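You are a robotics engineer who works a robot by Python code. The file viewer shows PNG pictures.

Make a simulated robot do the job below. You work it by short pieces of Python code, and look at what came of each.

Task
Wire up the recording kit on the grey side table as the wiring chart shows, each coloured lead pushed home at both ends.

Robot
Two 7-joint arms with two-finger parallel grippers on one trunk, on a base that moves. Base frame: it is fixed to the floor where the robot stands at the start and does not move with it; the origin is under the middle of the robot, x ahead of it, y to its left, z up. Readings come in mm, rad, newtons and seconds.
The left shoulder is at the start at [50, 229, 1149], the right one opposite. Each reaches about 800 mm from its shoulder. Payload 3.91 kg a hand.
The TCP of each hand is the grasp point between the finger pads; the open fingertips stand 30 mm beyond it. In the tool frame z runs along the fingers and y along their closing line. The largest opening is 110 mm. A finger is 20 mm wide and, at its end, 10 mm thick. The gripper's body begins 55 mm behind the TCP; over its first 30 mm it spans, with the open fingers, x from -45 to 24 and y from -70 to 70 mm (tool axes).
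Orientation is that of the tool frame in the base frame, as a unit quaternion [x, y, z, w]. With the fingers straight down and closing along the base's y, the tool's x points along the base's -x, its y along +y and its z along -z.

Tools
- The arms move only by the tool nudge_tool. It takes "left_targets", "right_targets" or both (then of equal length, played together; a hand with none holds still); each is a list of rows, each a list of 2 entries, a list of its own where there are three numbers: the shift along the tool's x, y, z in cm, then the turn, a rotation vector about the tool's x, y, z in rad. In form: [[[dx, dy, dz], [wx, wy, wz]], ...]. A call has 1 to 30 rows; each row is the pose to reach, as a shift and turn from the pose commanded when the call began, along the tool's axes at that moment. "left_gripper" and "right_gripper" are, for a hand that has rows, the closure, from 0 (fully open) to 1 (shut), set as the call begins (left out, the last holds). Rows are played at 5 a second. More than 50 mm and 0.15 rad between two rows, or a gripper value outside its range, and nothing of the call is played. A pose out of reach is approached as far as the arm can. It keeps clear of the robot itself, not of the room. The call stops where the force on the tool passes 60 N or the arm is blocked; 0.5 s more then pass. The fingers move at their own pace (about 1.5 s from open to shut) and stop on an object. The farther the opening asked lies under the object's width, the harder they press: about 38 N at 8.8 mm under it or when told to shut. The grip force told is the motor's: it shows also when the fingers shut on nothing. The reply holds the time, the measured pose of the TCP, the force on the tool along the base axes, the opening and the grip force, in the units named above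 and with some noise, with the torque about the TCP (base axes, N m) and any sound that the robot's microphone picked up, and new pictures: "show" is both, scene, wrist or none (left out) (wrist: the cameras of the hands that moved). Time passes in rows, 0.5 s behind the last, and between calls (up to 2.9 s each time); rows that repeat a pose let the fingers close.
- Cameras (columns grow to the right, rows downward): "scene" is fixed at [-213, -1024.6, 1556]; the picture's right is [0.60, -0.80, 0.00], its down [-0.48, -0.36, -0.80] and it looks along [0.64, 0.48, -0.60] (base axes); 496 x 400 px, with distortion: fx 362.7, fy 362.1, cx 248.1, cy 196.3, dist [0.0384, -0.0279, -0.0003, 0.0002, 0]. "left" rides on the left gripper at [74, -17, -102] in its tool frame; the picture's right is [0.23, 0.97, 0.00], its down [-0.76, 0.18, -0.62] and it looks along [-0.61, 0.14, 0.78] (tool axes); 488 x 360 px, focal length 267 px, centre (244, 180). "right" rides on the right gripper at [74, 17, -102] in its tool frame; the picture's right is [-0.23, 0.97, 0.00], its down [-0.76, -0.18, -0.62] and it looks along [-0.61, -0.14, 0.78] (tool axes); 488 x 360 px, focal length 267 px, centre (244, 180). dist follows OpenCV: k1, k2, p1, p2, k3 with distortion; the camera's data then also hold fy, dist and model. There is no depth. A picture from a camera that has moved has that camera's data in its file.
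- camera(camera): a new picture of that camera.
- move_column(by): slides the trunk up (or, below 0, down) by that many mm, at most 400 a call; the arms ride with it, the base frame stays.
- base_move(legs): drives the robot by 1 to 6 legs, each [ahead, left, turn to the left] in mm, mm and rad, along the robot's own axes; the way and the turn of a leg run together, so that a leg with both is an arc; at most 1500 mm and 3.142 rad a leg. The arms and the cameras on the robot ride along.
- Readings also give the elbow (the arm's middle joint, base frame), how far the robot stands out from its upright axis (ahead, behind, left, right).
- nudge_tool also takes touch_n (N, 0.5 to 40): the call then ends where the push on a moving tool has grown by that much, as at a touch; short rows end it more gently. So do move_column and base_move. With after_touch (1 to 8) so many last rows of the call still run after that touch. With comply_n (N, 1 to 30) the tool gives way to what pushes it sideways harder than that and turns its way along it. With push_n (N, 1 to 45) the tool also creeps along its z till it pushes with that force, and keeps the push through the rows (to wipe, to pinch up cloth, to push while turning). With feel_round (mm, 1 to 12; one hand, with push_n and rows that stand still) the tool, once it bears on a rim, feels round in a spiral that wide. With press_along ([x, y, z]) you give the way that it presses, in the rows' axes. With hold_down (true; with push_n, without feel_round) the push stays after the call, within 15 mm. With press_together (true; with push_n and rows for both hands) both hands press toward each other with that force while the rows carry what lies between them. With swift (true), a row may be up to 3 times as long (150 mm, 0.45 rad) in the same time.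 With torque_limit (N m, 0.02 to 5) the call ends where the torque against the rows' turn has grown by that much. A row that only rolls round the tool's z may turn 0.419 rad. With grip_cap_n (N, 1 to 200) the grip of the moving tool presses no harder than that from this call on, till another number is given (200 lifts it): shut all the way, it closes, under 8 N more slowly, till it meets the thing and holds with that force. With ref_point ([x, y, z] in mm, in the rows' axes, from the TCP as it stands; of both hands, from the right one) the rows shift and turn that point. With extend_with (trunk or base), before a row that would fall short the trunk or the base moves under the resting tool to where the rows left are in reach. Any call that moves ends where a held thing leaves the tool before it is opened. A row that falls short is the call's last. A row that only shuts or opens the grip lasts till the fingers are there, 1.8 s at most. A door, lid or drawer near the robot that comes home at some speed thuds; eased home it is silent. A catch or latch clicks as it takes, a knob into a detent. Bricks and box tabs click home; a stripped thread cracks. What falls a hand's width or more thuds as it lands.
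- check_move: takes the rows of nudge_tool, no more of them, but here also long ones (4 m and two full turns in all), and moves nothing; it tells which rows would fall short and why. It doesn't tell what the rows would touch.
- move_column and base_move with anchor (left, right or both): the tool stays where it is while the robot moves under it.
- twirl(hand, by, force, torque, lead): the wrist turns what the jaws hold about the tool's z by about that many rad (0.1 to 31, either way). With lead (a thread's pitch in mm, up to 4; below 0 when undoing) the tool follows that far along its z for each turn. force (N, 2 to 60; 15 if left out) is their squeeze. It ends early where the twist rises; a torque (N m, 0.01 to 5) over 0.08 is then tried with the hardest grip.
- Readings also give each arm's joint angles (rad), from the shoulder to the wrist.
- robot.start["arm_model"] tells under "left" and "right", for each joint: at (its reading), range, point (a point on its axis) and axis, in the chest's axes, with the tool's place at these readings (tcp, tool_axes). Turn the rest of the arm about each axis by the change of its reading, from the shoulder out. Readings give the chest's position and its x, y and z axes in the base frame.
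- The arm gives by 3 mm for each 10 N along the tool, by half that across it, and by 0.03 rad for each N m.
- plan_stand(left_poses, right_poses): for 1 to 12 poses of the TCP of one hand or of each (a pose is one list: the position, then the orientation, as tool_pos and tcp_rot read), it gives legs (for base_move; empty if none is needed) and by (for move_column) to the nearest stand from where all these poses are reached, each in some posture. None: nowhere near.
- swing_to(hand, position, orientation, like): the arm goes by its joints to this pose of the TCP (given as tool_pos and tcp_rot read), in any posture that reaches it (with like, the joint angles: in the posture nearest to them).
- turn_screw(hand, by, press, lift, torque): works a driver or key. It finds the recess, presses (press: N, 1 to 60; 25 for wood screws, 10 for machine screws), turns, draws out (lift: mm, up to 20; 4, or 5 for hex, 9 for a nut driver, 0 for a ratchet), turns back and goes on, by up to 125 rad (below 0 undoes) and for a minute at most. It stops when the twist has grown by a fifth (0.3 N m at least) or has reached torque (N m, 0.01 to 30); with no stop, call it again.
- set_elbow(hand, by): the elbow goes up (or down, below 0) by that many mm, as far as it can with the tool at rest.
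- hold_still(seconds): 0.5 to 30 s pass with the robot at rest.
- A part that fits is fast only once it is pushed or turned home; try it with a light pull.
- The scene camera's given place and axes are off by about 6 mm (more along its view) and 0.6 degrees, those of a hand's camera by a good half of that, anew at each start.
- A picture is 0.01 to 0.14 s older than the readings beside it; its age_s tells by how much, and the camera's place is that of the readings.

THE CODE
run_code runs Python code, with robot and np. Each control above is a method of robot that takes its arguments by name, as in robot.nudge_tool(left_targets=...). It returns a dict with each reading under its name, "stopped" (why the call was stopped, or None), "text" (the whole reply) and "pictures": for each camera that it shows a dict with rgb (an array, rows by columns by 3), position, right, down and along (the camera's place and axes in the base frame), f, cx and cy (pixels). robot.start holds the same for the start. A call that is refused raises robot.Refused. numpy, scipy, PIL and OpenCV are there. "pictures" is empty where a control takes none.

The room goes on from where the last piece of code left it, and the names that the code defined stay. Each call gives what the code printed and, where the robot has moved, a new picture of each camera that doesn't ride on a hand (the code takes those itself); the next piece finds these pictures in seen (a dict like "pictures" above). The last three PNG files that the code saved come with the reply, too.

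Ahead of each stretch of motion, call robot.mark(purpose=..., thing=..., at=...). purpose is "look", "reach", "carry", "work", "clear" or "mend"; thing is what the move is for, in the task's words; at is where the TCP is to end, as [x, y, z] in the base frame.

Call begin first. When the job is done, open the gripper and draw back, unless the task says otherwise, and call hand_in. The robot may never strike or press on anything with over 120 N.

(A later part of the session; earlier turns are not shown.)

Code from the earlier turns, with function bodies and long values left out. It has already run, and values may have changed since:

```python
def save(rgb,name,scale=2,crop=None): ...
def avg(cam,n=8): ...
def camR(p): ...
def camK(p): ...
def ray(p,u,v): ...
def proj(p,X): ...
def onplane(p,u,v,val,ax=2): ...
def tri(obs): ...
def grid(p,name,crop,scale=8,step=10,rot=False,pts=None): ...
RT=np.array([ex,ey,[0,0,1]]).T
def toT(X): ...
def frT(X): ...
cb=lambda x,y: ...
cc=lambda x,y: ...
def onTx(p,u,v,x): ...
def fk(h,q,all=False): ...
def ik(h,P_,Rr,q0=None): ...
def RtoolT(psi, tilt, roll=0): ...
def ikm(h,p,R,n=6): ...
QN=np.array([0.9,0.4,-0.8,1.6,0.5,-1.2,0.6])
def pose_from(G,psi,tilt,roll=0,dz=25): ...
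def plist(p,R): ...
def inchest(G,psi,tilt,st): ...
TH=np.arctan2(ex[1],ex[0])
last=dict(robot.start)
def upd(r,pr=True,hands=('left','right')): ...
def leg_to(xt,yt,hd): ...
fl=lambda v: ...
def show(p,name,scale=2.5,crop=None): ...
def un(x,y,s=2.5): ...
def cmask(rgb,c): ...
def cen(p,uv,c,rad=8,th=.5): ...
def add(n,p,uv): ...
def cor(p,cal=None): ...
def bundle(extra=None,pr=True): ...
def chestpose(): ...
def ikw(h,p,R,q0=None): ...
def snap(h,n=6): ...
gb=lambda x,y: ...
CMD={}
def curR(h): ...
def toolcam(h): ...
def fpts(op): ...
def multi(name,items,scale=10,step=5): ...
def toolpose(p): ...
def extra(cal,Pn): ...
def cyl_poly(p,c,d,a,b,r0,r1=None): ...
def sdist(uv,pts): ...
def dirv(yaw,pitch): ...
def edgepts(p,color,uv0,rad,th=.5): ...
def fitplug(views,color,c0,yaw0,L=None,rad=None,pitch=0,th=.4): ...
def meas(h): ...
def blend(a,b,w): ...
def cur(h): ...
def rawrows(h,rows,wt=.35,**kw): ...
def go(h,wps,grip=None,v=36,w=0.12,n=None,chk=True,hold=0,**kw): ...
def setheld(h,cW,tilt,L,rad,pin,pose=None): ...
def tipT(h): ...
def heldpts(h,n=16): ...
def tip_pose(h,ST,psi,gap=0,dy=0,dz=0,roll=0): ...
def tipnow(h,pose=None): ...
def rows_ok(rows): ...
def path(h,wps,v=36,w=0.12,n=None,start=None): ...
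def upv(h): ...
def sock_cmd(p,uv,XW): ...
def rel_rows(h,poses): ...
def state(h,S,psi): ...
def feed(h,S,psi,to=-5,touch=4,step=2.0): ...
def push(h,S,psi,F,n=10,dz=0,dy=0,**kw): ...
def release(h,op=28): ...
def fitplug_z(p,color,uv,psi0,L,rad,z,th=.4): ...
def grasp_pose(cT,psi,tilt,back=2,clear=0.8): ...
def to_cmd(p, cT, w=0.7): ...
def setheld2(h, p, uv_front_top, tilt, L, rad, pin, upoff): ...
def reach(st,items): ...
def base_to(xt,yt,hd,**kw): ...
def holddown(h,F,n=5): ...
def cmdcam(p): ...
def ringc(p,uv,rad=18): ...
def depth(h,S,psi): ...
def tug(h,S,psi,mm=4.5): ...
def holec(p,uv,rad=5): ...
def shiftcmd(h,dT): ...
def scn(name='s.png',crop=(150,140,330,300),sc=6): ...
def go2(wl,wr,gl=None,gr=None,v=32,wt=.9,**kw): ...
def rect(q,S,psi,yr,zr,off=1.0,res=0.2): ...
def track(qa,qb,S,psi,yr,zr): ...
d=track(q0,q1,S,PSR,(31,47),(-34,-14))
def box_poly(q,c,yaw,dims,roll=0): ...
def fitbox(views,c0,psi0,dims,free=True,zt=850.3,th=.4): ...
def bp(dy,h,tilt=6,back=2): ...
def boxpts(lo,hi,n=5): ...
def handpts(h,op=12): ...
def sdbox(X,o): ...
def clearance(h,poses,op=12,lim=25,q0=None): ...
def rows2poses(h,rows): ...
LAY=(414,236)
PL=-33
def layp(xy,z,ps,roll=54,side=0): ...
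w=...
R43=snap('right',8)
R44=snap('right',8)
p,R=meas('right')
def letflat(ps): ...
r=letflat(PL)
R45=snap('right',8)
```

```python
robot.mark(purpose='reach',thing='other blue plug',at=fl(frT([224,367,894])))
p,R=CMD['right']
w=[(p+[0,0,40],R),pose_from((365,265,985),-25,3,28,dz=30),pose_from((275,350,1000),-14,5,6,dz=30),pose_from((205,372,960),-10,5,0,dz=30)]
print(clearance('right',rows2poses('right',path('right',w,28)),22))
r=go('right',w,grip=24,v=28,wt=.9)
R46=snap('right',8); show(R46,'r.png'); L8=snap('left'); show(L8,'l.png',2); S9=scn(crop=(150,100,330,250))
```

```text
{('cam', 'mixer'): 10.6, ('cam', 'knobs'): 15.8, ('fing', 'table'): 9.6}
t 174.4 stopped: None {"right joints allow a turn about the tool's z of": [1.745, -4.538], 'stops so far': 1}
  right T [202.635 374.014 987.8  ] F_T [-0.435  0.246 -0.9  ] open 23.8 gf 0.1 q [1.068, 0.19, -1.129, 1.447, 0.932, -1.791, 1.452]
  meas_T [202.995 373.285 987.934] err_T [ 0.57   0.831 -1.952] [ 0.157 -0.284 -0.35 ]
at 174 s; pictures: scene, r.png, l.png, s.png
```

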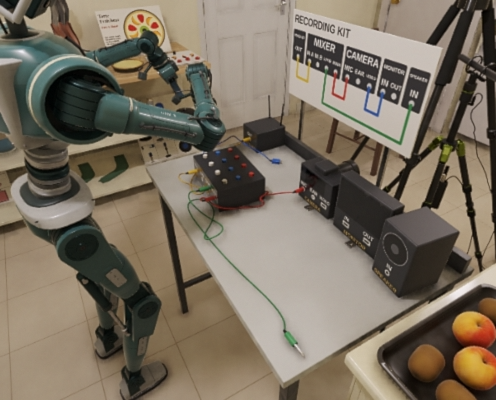

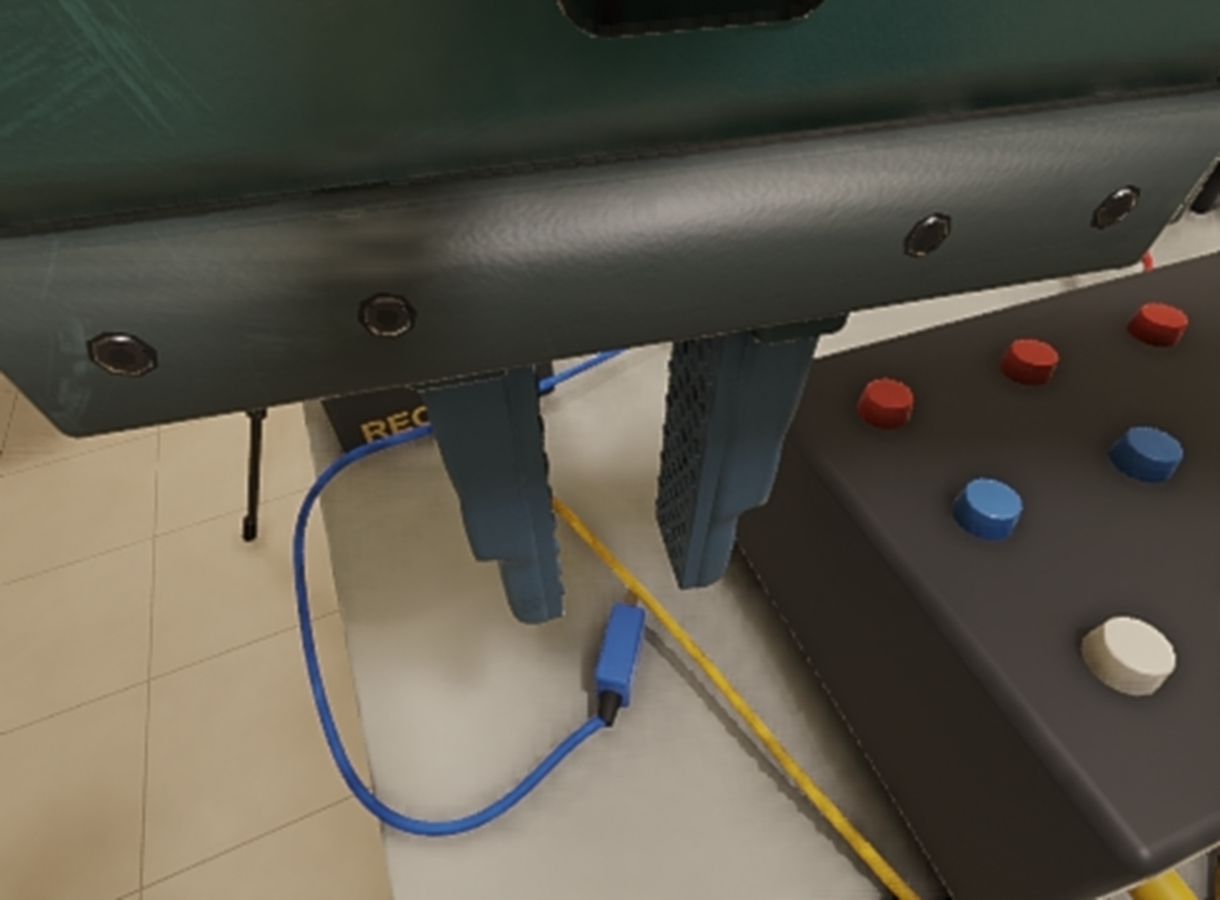

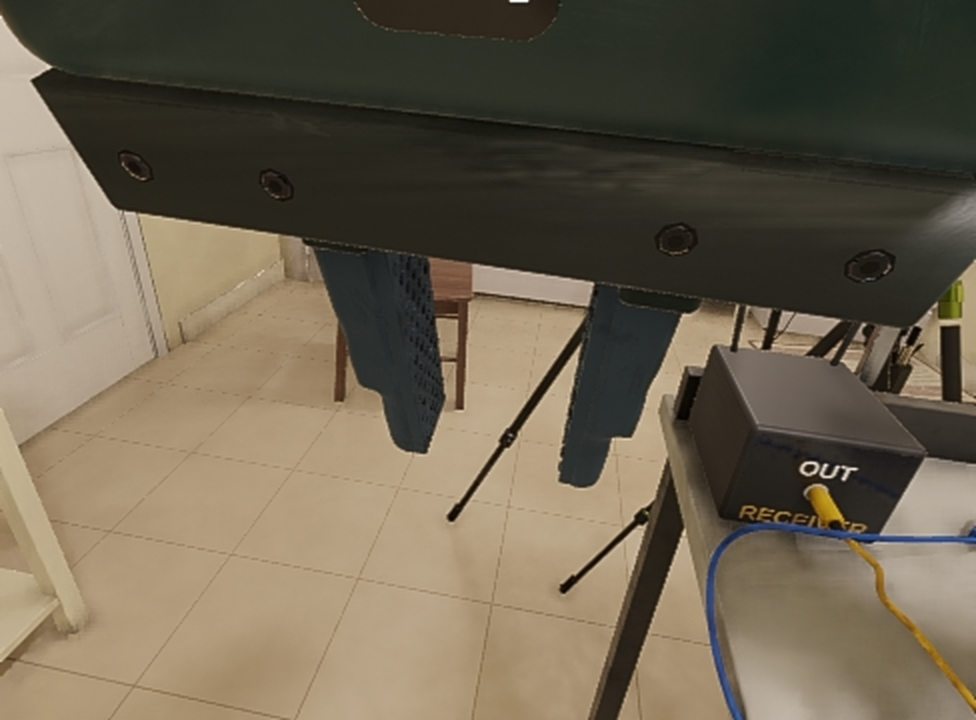

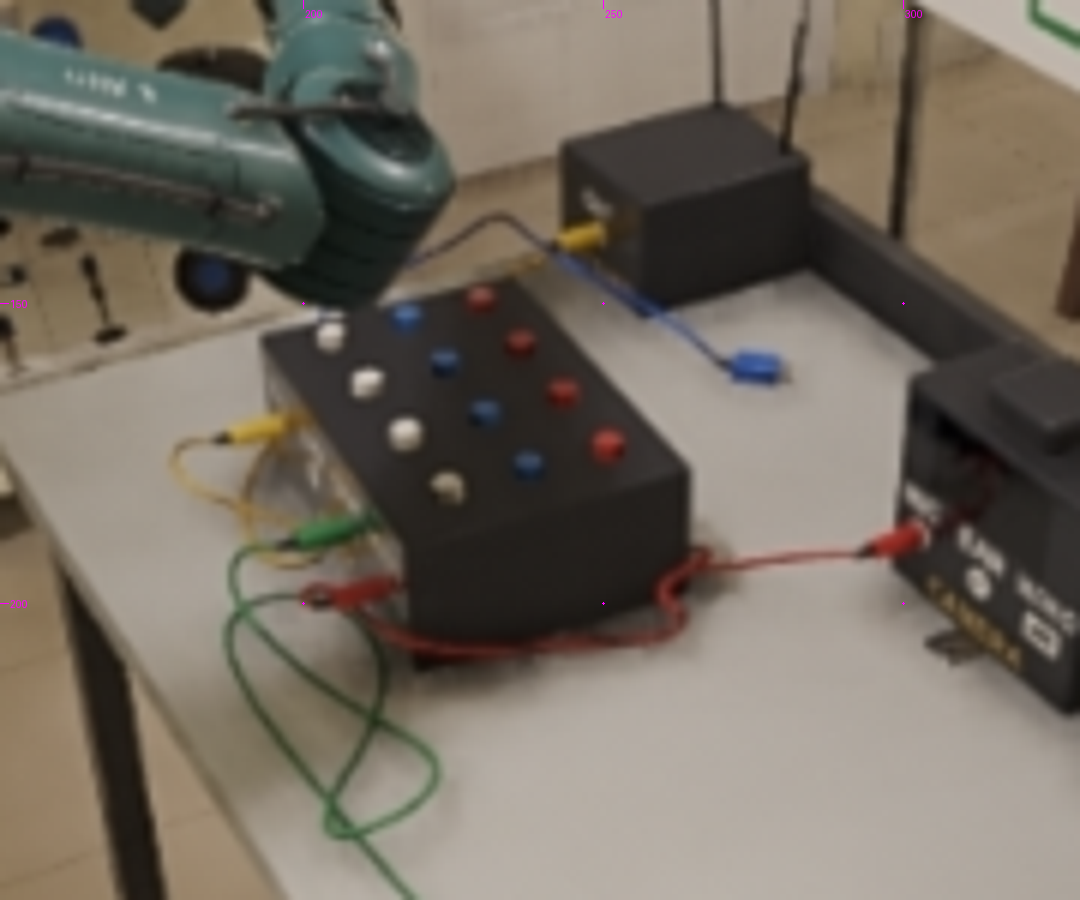

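```python
b2,pb2,_=fitbox([R46],toT(onplane(cor(R46),*un(621,653),860)),-38,[28.2,11.3,19.8],False)
b2c=to_cmd(R46,b2,1); G=b2c-2*dirv(np.radians(pb2),0); G[2]=850.6+13.0
tg=pose_from(G,pb2+2,0,dz=30); w=[(tg[0]+RT@[-4,5,35],tg[1]),tg]
print(clearance('right',rows2poses('right',path('right',w,16)),22))
r=go('right',w,grip=21,v=16,wt=.7,touch_n=4)
R47=snap('right',8); show(R47,'r.png')
```

```text
box [231.976 360.106 860.2  ] psi -37.64 [28.199 11.304 19.8  ] rms 0.25
{('body', 'knobs'): 16.8, ('body', 'mixer'): 13.6, ('fing', 'table'): 13.3}
t 179.1 stopped: None {"right joints allow a turn about the tool's z of": [1.92, -4.712], 'stops so far': 1}
  right T [228.948 359.559 894.6  ] F_T [0.715 0.859 0.   ] open 21.0 gf 0.1 q [0.946, 0.147, -1.093, 1.159, 0.864, -1.611, 1.676]
  meas_T [228.709 360.028 894.439] err_T [-1.116 -1.802  0.839] [0.109 0.005 0.152]
at 179 s; pictures: scene, r.png
```

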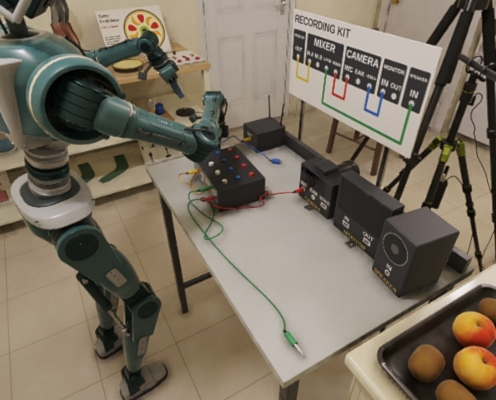

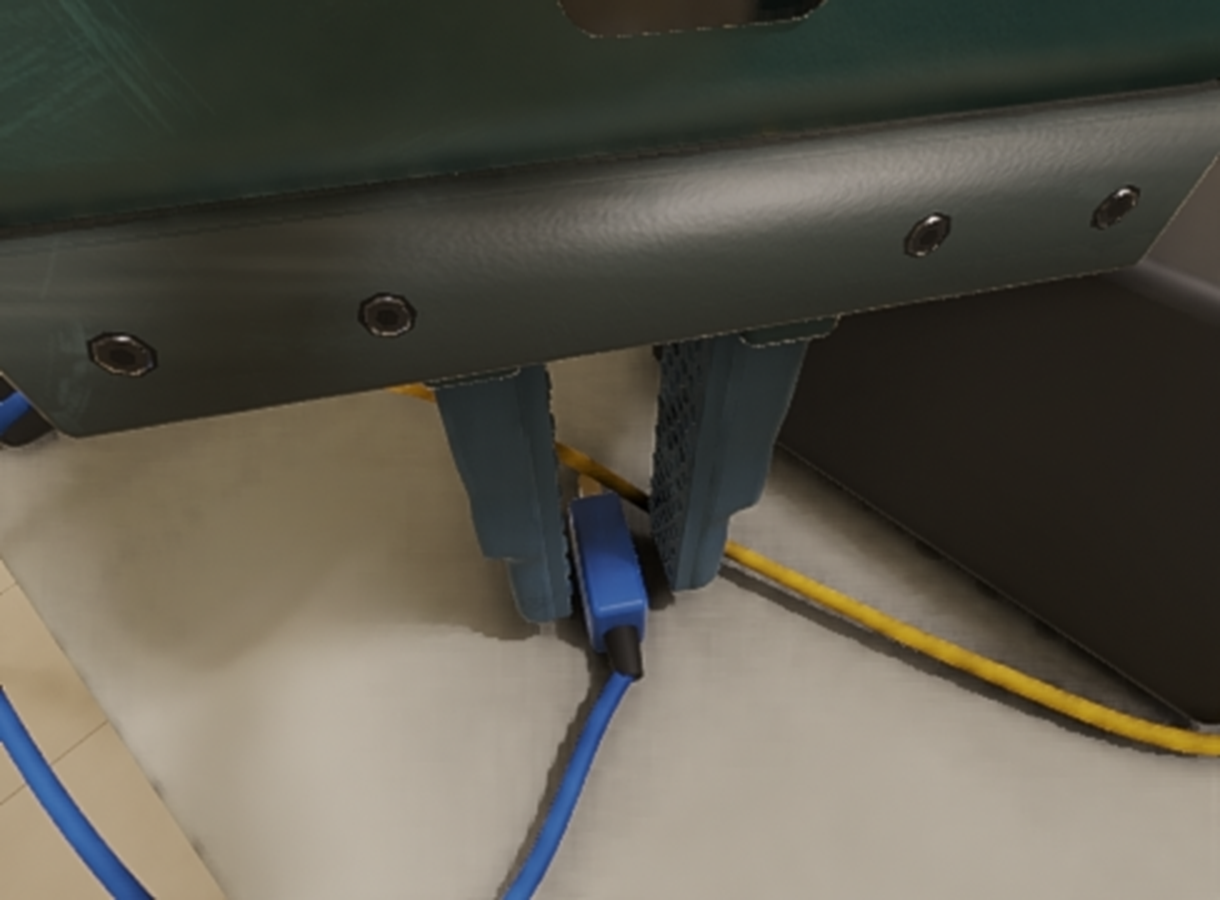

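```python
r=rawrows('right',[[[0,0.1,0.05],[0,0,0]]],right_gripper=1.0)
LAY2=(288,-85); PL2=-50
robot.mark(purpose='carry',thing='other blue plug, laid flat for a new grip',at=fl(layp(LAY2,864,PL2)[0]))
p,R=CMD['right']
w=[(p+R[:,0]*8+[0,0,18],R),pose_from((228,355,975),-40,3,0,dz=30),pose_from((275,230,1015),-48,6,5,dz=30),pose_from((285,70,1005),-50,4,18,dz=30)]
print(clearance('right',rows2poses('right',path('right',w,24)),12))
r=go('right',w,v=24,wt=.9)
S10=scn(crop=(170,90,350,250)); L9=snap('left'); show(L9,'l.png',2)
```

```text
t 179.7 stopped: None {"right joints allow a turn about the tool's z of": [1.92, -4.712], 'stops so far': 1}
  right T [228.191 362.284 895.   ] F_T [-0.246 -0.435  0.8  ] open 10.8 gf 37.9 q [0.948, 0.143, -1.093, 1.154, 0.864, -1.609, 1.674]
  meas_T [228.966 361.833 894.731] err_T [-0.658  0.45   1.042] [-0.058  0.119  0.236]
{('body', 'mixer'): 21.0, ('body', 'knobs'): 21.0, ('fing', 'table'): 20.7}
t 184.2 stopped: None {"right joints allow a turn about the tool's z of": [1.396, -4.712], 'stops so far': 1}
  right T [ 275.255   66.507 1035.6  ] F_T [ 0.12  -0.275 -0.2  ] open 10.8 gf 37.3 q [0.939, 1.101, -0.899, 1.778, 1.225, -1.41, 1.663]
  meas_T [ 275.605   66.909 1034.385] err_T [-0.965  1.251  0.923] [-0.16   0.066 -0.009]
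at 185 s; pictures: scene, s.png, l.png
```

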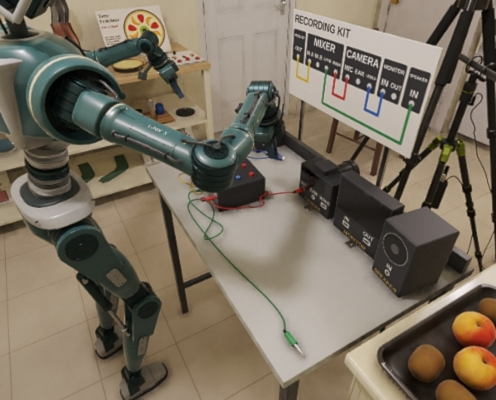

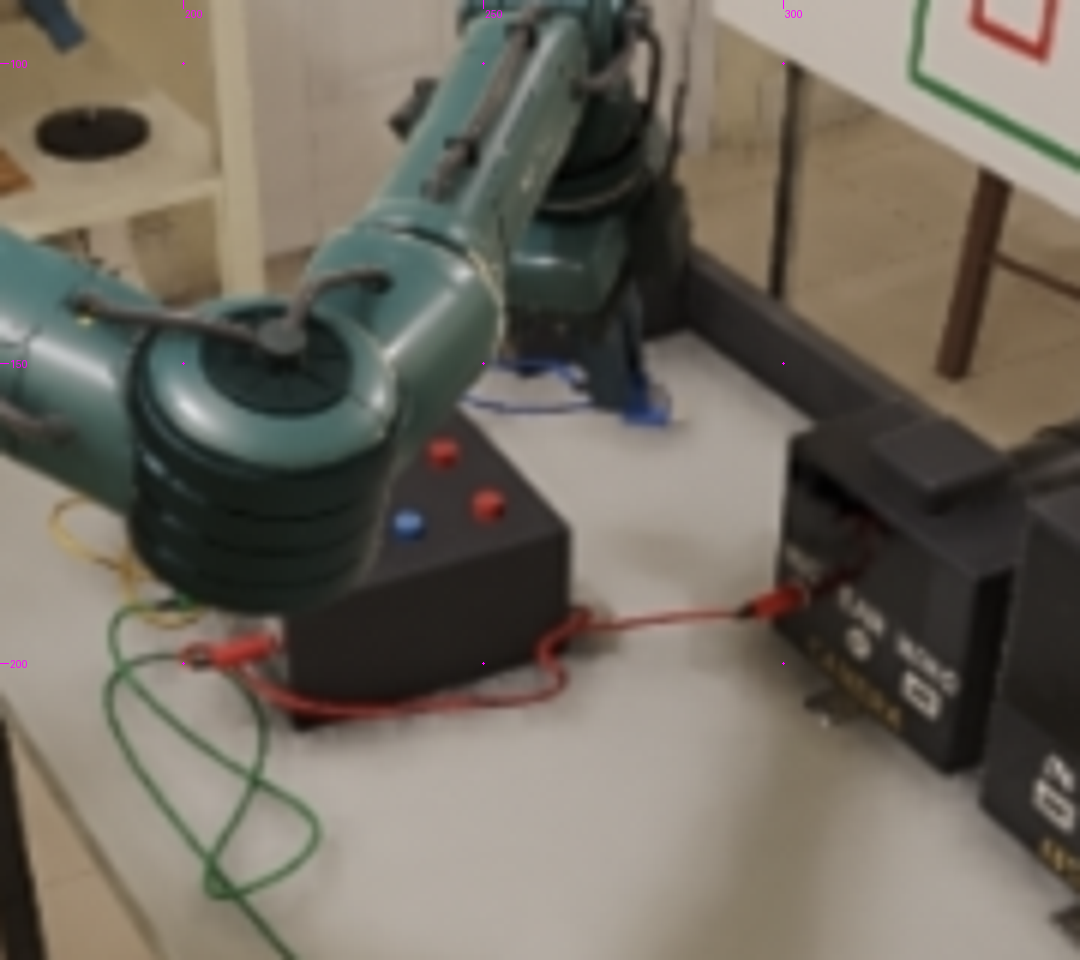

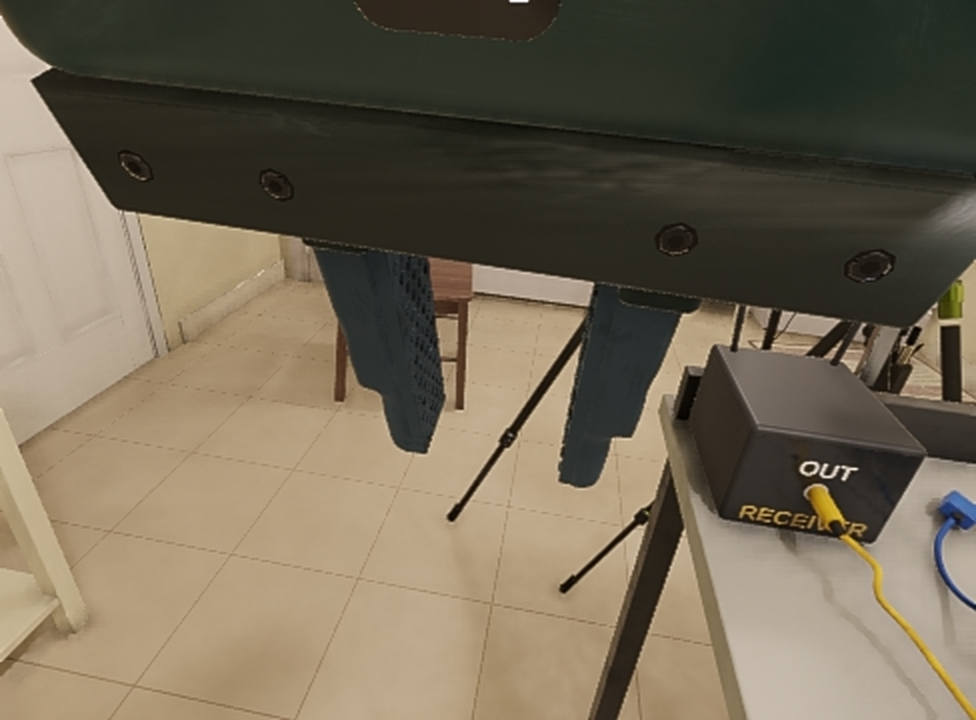

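```python
w=[pose_from((300,-30,985),-50,2,32,dz=30),pose_from((293,-75,925),PL2,0,48,dz=30),layp(LAY2,878,PL2)]
print(clearance('right',rows2poses('right',path('right',w,20)),12))
r=go('right',w,v=20,wt=.9)
S11=scn(crop=(170,110,350,270)); L9=snap('left'); show(L9,'l.png',2); R48=snap('right'); show(R48,'r.png',2); print(toT(last['right_elbow']))
```

```text
{('fing', 'table'): 14.8}
t 188.1 stopped: None {"right joints allow a turn about the tool's z of": [3.142, -3.316], 'stops so far': 1}
  right T [ 271.027 -100.752  894.4  ] F_T [-0.223  0.011 -0.4  ] open 10.8 gf 38.3 q [0.056, 1.288, -0.55, 1.312, 2.618, -0.51, 0.002]
  meas_T [ 271.648 -101.085  894.61 ] err_T [ 2.24  -0.484 -1.024] [-0.156 -0.136  0.034]
[-103.845 -205.51  1157.7  ]
at 188 s; pictures: scene, s.png, l.png, r.png
```

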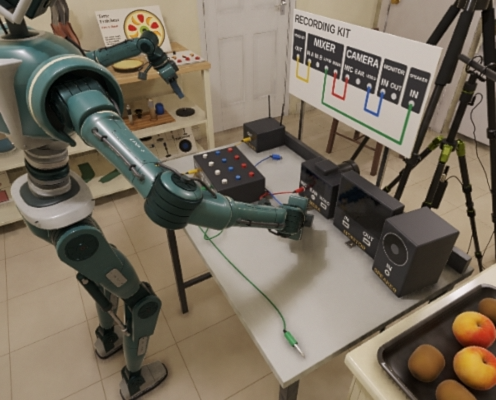

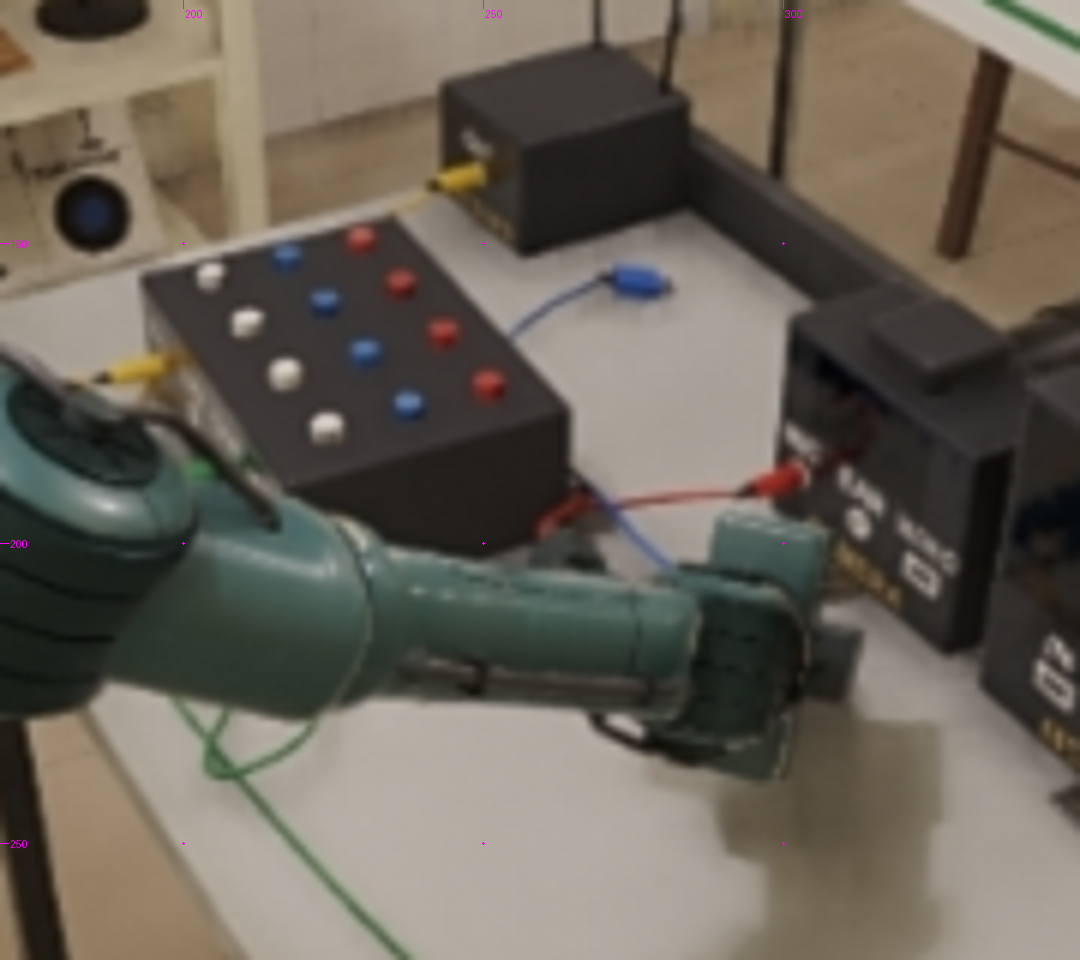

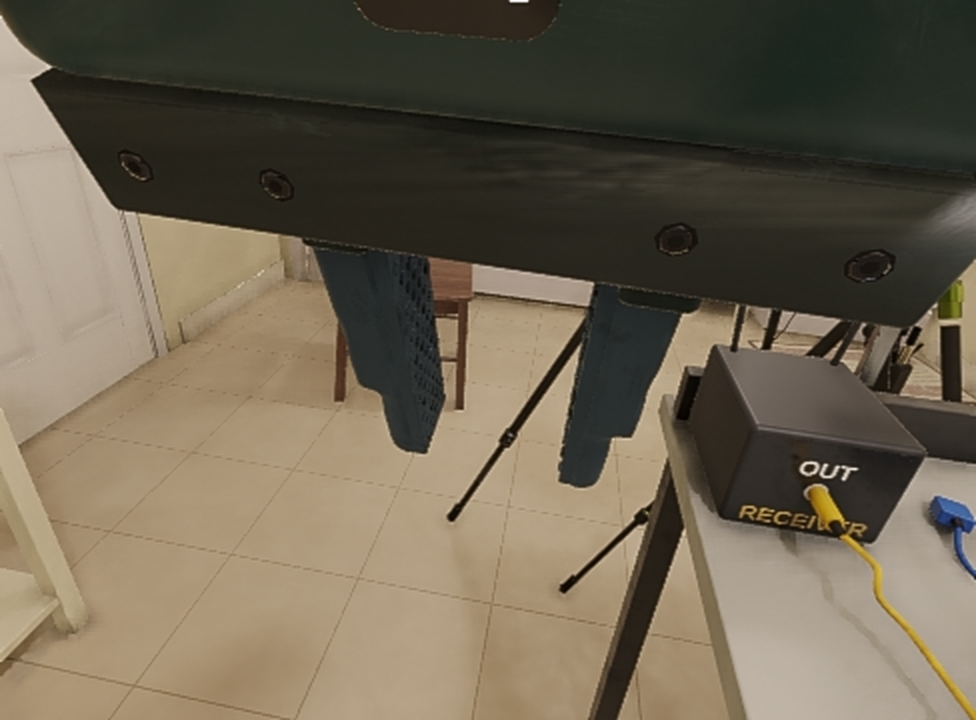

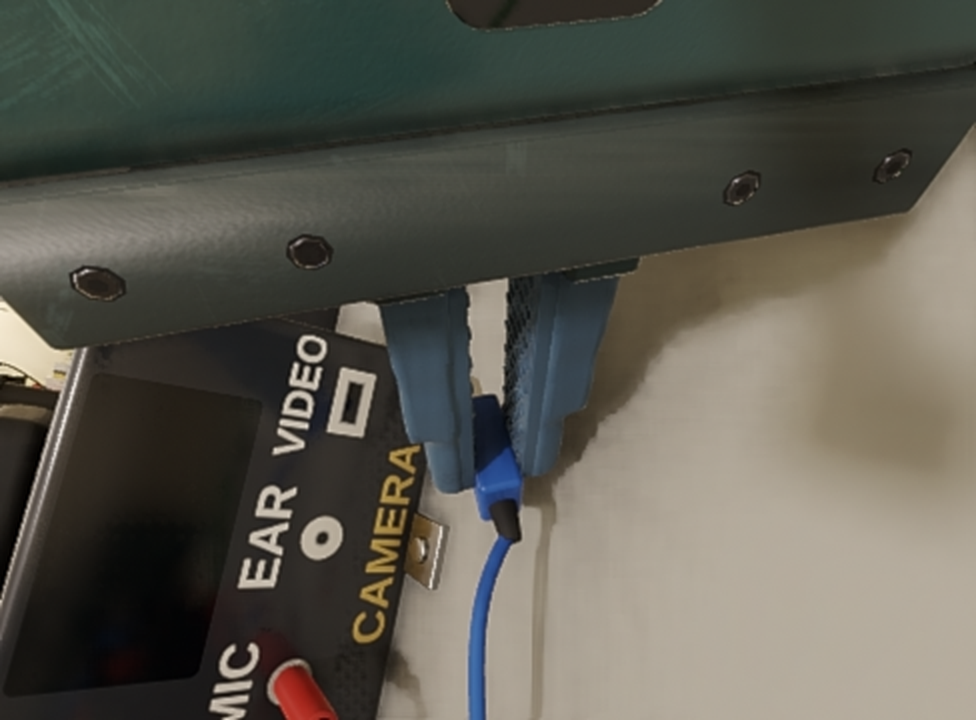

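```python
r=rawrows('right',rel_rows('right',[layp(LAY2,z,PL2,ro) for z,ro in [(873,55),(869,56),(866.5,57),(864.5,57),(863,57),(861.5,57)]]),touch_n=3)
p,R=meas('right'); print(toT(p+R[:,2]*30))
robot.mark(purpose='clear',thing='other blue plug laid flat',at=fl(CMD['right'][0]+RT@dirv(np.radians(PL2-90),0)*20))
r=letflat(PL2)
R49=snap('right',8); show(R49,'r.png')
```

```text
t 189.5 stopped: None {"right joints allow a turn about the tool's z of": [3.142, -3.142], 'stops so far': 1}
  right T [ 267.735 -101.212  878.7  ] F_T [ 0.985 -0.005  2.2  ] open 10.8 gf 38.6 q [-0.063, 1.154, -0.328, 1.251, 2.508, -0.586, -0.021]
  meas_T [ 268.632 -101.604  878.655] err_T [-0.095 -0.432  0.816] [ 0.432 -0.037  0.007]
[287.914 -85.307 862.45 ]
t 190.9 stopped: None {"right joints allow a turn about the tool's z of": [3.142, -3.142], 'stops so far': 1}
  right T [ 253.215 -112.924  882.9  ] F_T [0.876 0.493 3.3  ] open 19.5 gf 0.0 q [-0.199, 1.131, -0.152, 1.279, 2.428, -0.625, 0.009]
  meas_T [ 253.984 -113.361  882.536] err_T [ 0.142  0.434 -0.619] [-0.079 -0.06   0.022]
at 191 s; pictures: scene, r.png
```

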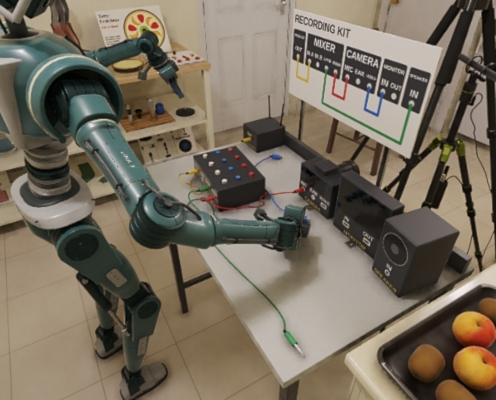

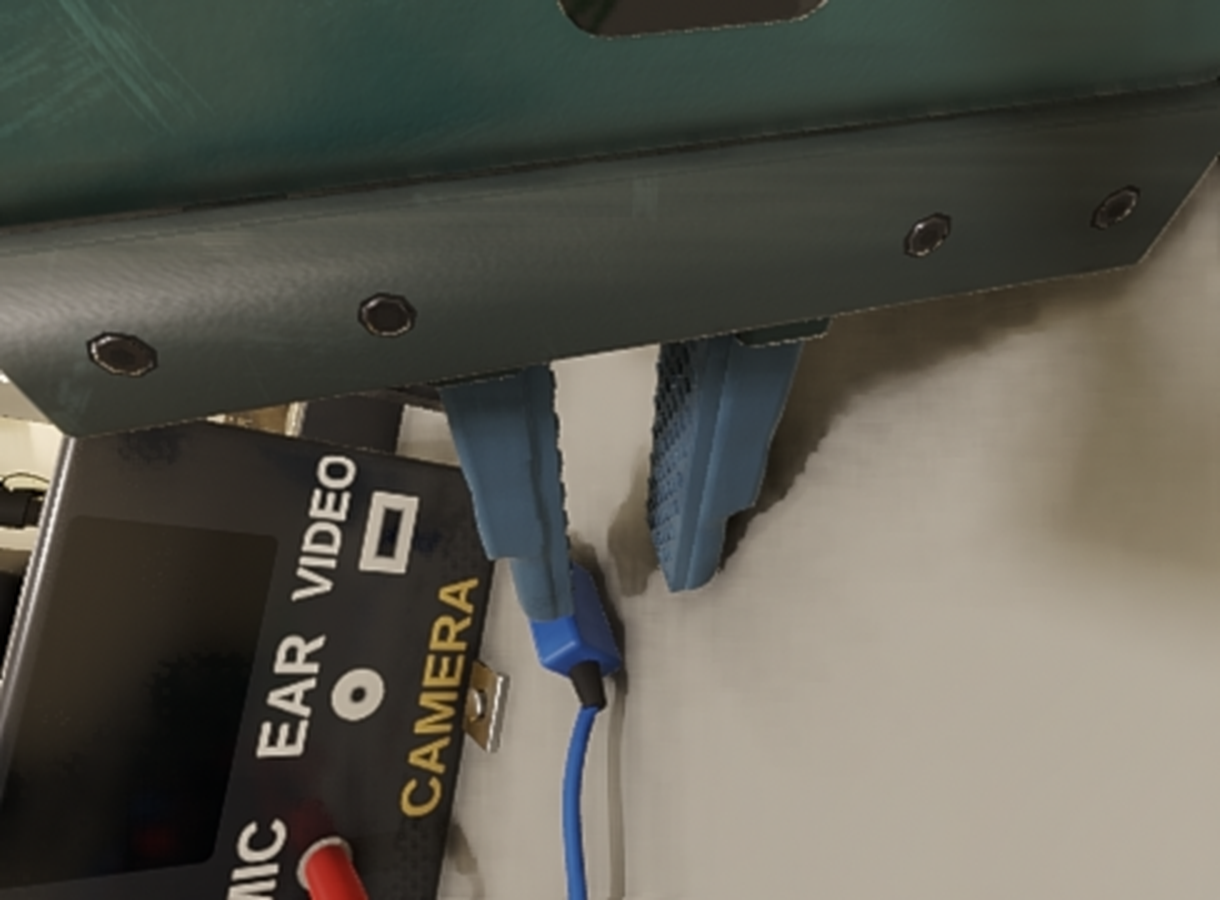

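```python
q=cor(R49); uvt=un(596,706)
items=[]
for dims in ([28.2,11.5,20],[28.2,20,11.5]):
    t=onplane(q,*uvt,850.3+dims[2]/2); yaw=TH+np.radians(-48); c=t+dirv(yaw,0)*24.5; print(toT(c))
    items.append((R49,(225,65,295,150),box_poly(q,c,yaw,dims)))
multi('a.png',items,9,100); print(np.array(last['right_ft_torque'])@CMD['right'][1], np.array(last['right_force'])@CMD['right'][1],toT(last['right_elbow']))
S12=scn(crop=(230,130,350,250),sc=8)
```

```text
[295.552 -83.365 860.3  ]
[301.49  -81.344 856.05 ]
[-0.052  0.07  -0.002] [-0.181  3.308 -0.963] [-134.719 -195.347 1122.7  ]
at 191 s; pictures: a.png, s.png
```

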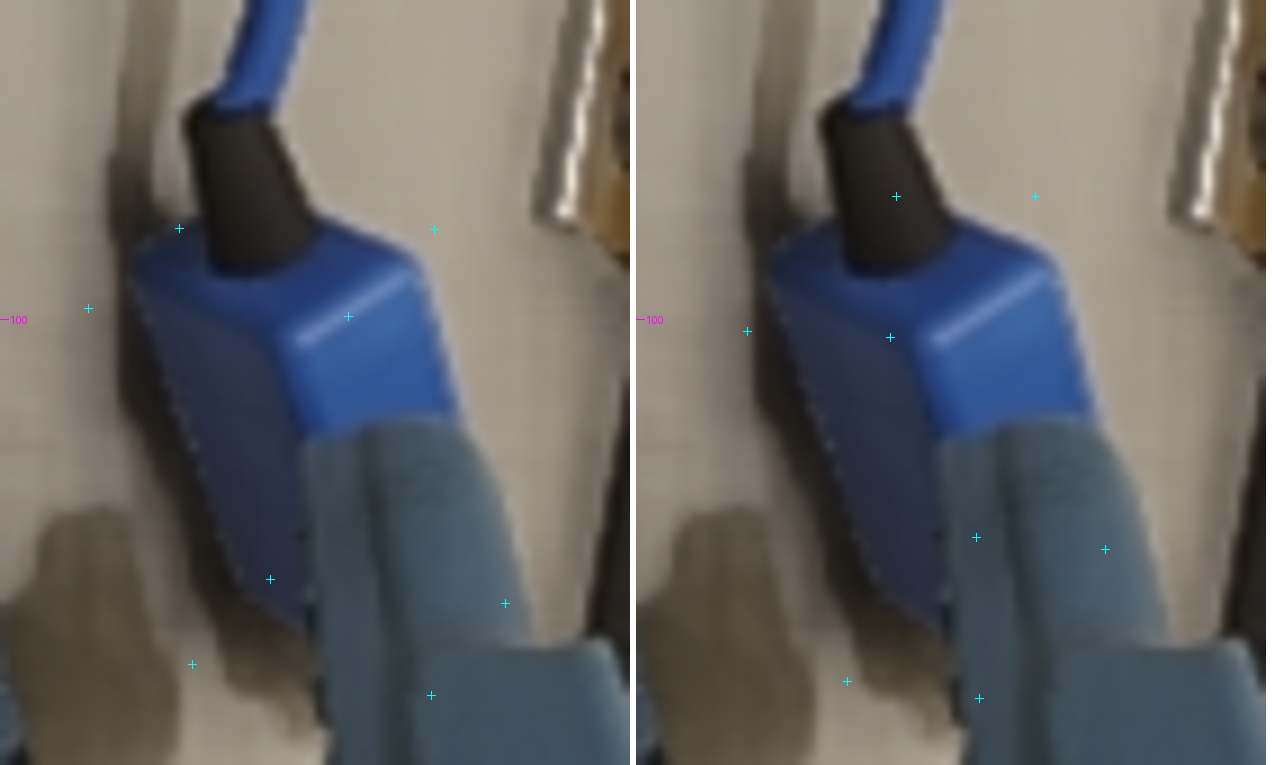

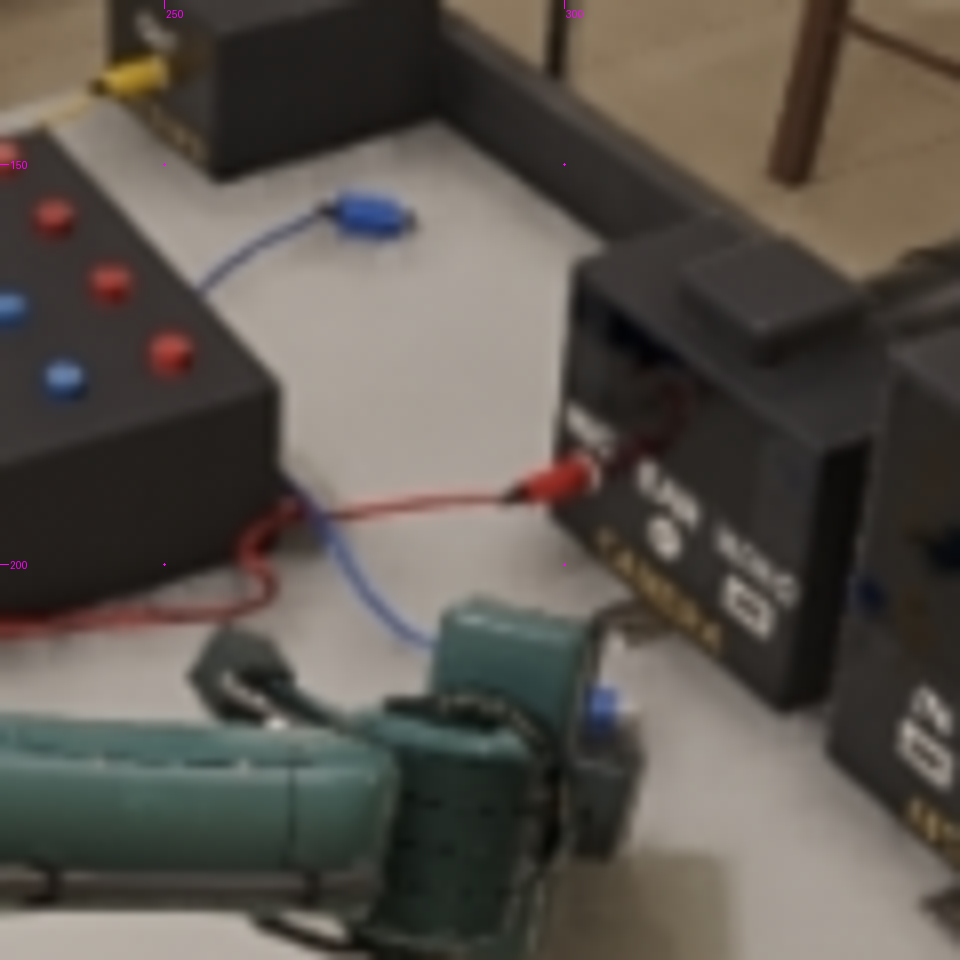

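```python
b1,pb1,_=fitbox([S12],toT(onplane(cor(S12),276,156.5,856)),0,[28.2,20,11.5],False)
L10=snap('left'); b1,pb1,_=fitbox([S12,L10],b1,pb1,[28.2,20,11.5],False)
robot.mark(purpose='reach',thing='flat blue plug',at=fl(grasp_pose(b1,pb1,20)[0]))
p,R=CMD['right']; d=dirv(np.radians(pb1),0)
w=[(p+[0,0,45],R),pose_from((300,20,1000),-30,10,25,dz=30),pose_from((355,180,1000),pb1-5,16,3,dz=30),pose_from(b1-16*d+[0,0,62],pb1,20,dz=28)]
print(clearance('right',rows2poses('right',path('right',w,28))+[grasp_pose(b1,pb1,20)],32))
r=go('right',w,grip=33,v=28,wt=.9)
R50=snap('right',8); show(R50,'r.png'); S13=scn(crop=(230,130,350,250),sc=8)
```

```text
box [428.054 258.252 856.05 ] psi -33.91 [28.2   20.    11.501] rms 0.5
Traceback (most recent call last):
  File "code87", line 3, in <module>
    L10=snap('left'); b1,pb1,_=fitbox([S12,L10],b1,pb1,[28.2,20,11.5],False)
                               ~~~~~~^^^^^^^^^^^^^^^^^^^^^^^^^^^^^^^^^^^^^^^
  File "code74", line 6, in fitbox
    E=[(cor(p),edgepts(p,'blue',proj(cor(p),frT(c0)),45,th)) for p in views]
               ~~~~~~~^^^^^^^^^^^^^^^^^^^^^^^^^^^^^^^^^^^^^
  File "code18", line 26, in edgepts
    z=cv2.resize(sub,None,fx=6,fy=6,interpolation=cv2.INTER_CUBIC)
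cv2.error: OpenCV(4.12.0) /io/opencv/modules/imgproc/src/resize.cpp:4208: error: (-215:Assertion failed) !ssize.empty() in function 'resize'
at 191 s; pictures: none, as the robot has not moved
```

```python
show(L10,'l.png',6,(0,40,130,170)); print(proj(cor(L10),frT(b1)))
for ps in (-34,-20,0):
  for tl in (20,24):
    g=grasp_pose(b1,ps,tl,back=3); print(ps,tl,clearance('right',[g],32),ikw('right',*g,QN))
```

```text
[ 13.817 102.878]
-34 20 {('body', 'recv'): 4.7, ('fing', 'recv'): 20.8, ('fing', 'table'): 1.3} (array([ 1.205, -0.102, -1.005,  0.133,  0.597, -1.082,  1.152]), np.float64(12.761215362169608))
-34 24 {('body', 'recv'): 1.6, ('fing', 'recv'): 17.1, ('fing', 'table'): 1.3} (array([ 1.184, -0.128, -0.834,  0.133,  0.344, -1.073,  1.196]), np.float64(8.243769069924765))
-20 20 {('body', 'recv'): 5.8, ('fing', 'table'): 1.3} (array([ 1.197, -0.086, -0.907,  0.135,  0.562, -1.039,  0.874]), np.float64(2.430295671382842))
-20 24 {('body', 'recv'): 2.3, ('cam', 'mixer'): 24.6, ('fing', 'recv'): 23.3, ('fing', 'table'): 1.3} (array([ 1.092, -0.007, -0.842,  0.401,  0.386, -1.124,  0.984]), np.float64(0.04150927150332062))
0 20 {('body', 'recv'): 20.0, ('cam', 'mixer'): 13.9, ('fing', 'table'): 1.3} (array([ 1.067,  0.071, -0.796,  0.485,  0.537, -1.114,  0.546]), np.float64(0.03115450554604325))
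0 24 {('body', 'recv'): 19.8, ('cam', 'mixer'): 2.7, ('cam', 'knobs'): 21.5, ('fing', 'table'): 1.3} (array([ 1.   ,  0.13 , -0.822,  0.653,  0.488, -1.114,  0.632]), np.float64(0.01695446155129953))
at 191 s; pictures: l.png
```

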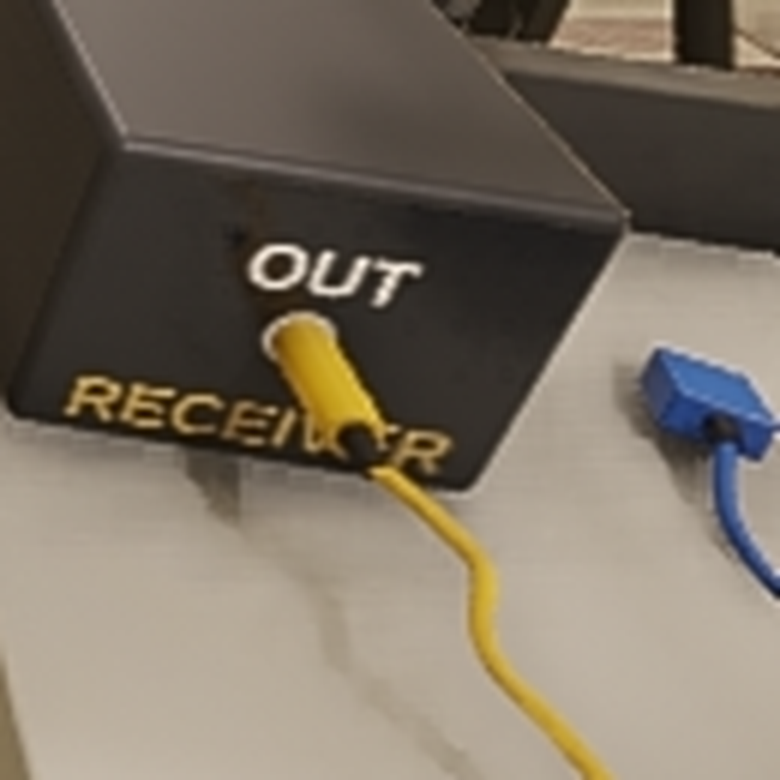

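```python
pb1=-28
robot.mark(purpose='reach',thing='flat blue plug',at=fl(grasp_pose(b1,pb1,14)[0]))
p,R=CMD['right']; d=dirv(np.radians(pb1),0)
w=[(p+[0,0,45],R),pose_from((300,20,1000),-35,8,25,dz=30),pose_from((355,180,1015),pb1,12,3,dz=30),pose_from(b1-30*d+[0,0,135],pb1,14,dz=28)]
print(clearance('right',rows2poses('right',path('right',w,28))+[grasp_pose(b1,pb1,14)],32))
r=go('right',w,grip=33,v=28,wt=.9)
if 'right_tool_pos' in r:
    R50a=snap('right',8)
    upd(robot.move_column(by=-60))
    for h in CMD: CMD[h]=meas(h)
    R50=snap('right',8); show(R50,'r.png'); S13=scn(crop=(230,130,350,250),sc=8)
```

```text
{('fing', 'table'): 1.3, ('body', 'recv'): 9.5}
t 196.1 stopped: None {"right joints allow a turn about the tool's z of": [1.92, -4.189], 'stops so far': 1}
  right T [ 394.489  275.533 1018.   ] F_T [-0.338 -0.475 -0.3  ] open 33.4 gf 0.2 q [1.276, 0.108, -0.942, 0.689, 0.709, -1.588, 1.131]
  meas_T [ 394.955  275.314 1018.019] err_T [-0.63  -0.202 -0.199] [0.259 0.304 0.191]
t 197.4 stopped: None {'stops so far': 1}
  left T [ 178.698  589.853 1001.2  ] F_T [-0.223  0.011  0.7  ] open 35.6 gf 0.1 q [1.023, 0.759, -0.939, 1.873, 0.995, -1.566, 0.628]
  right T [394.77  274.892 959.   ] F_T [-0.516  0.429  0.3  ] open 33.4 gf 0.1 q [1.283, 0.117, -0.967, 0.691, 0.733, -1.581, 1.138]
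at 197 s; pictures: scene, r.png, s.png
```

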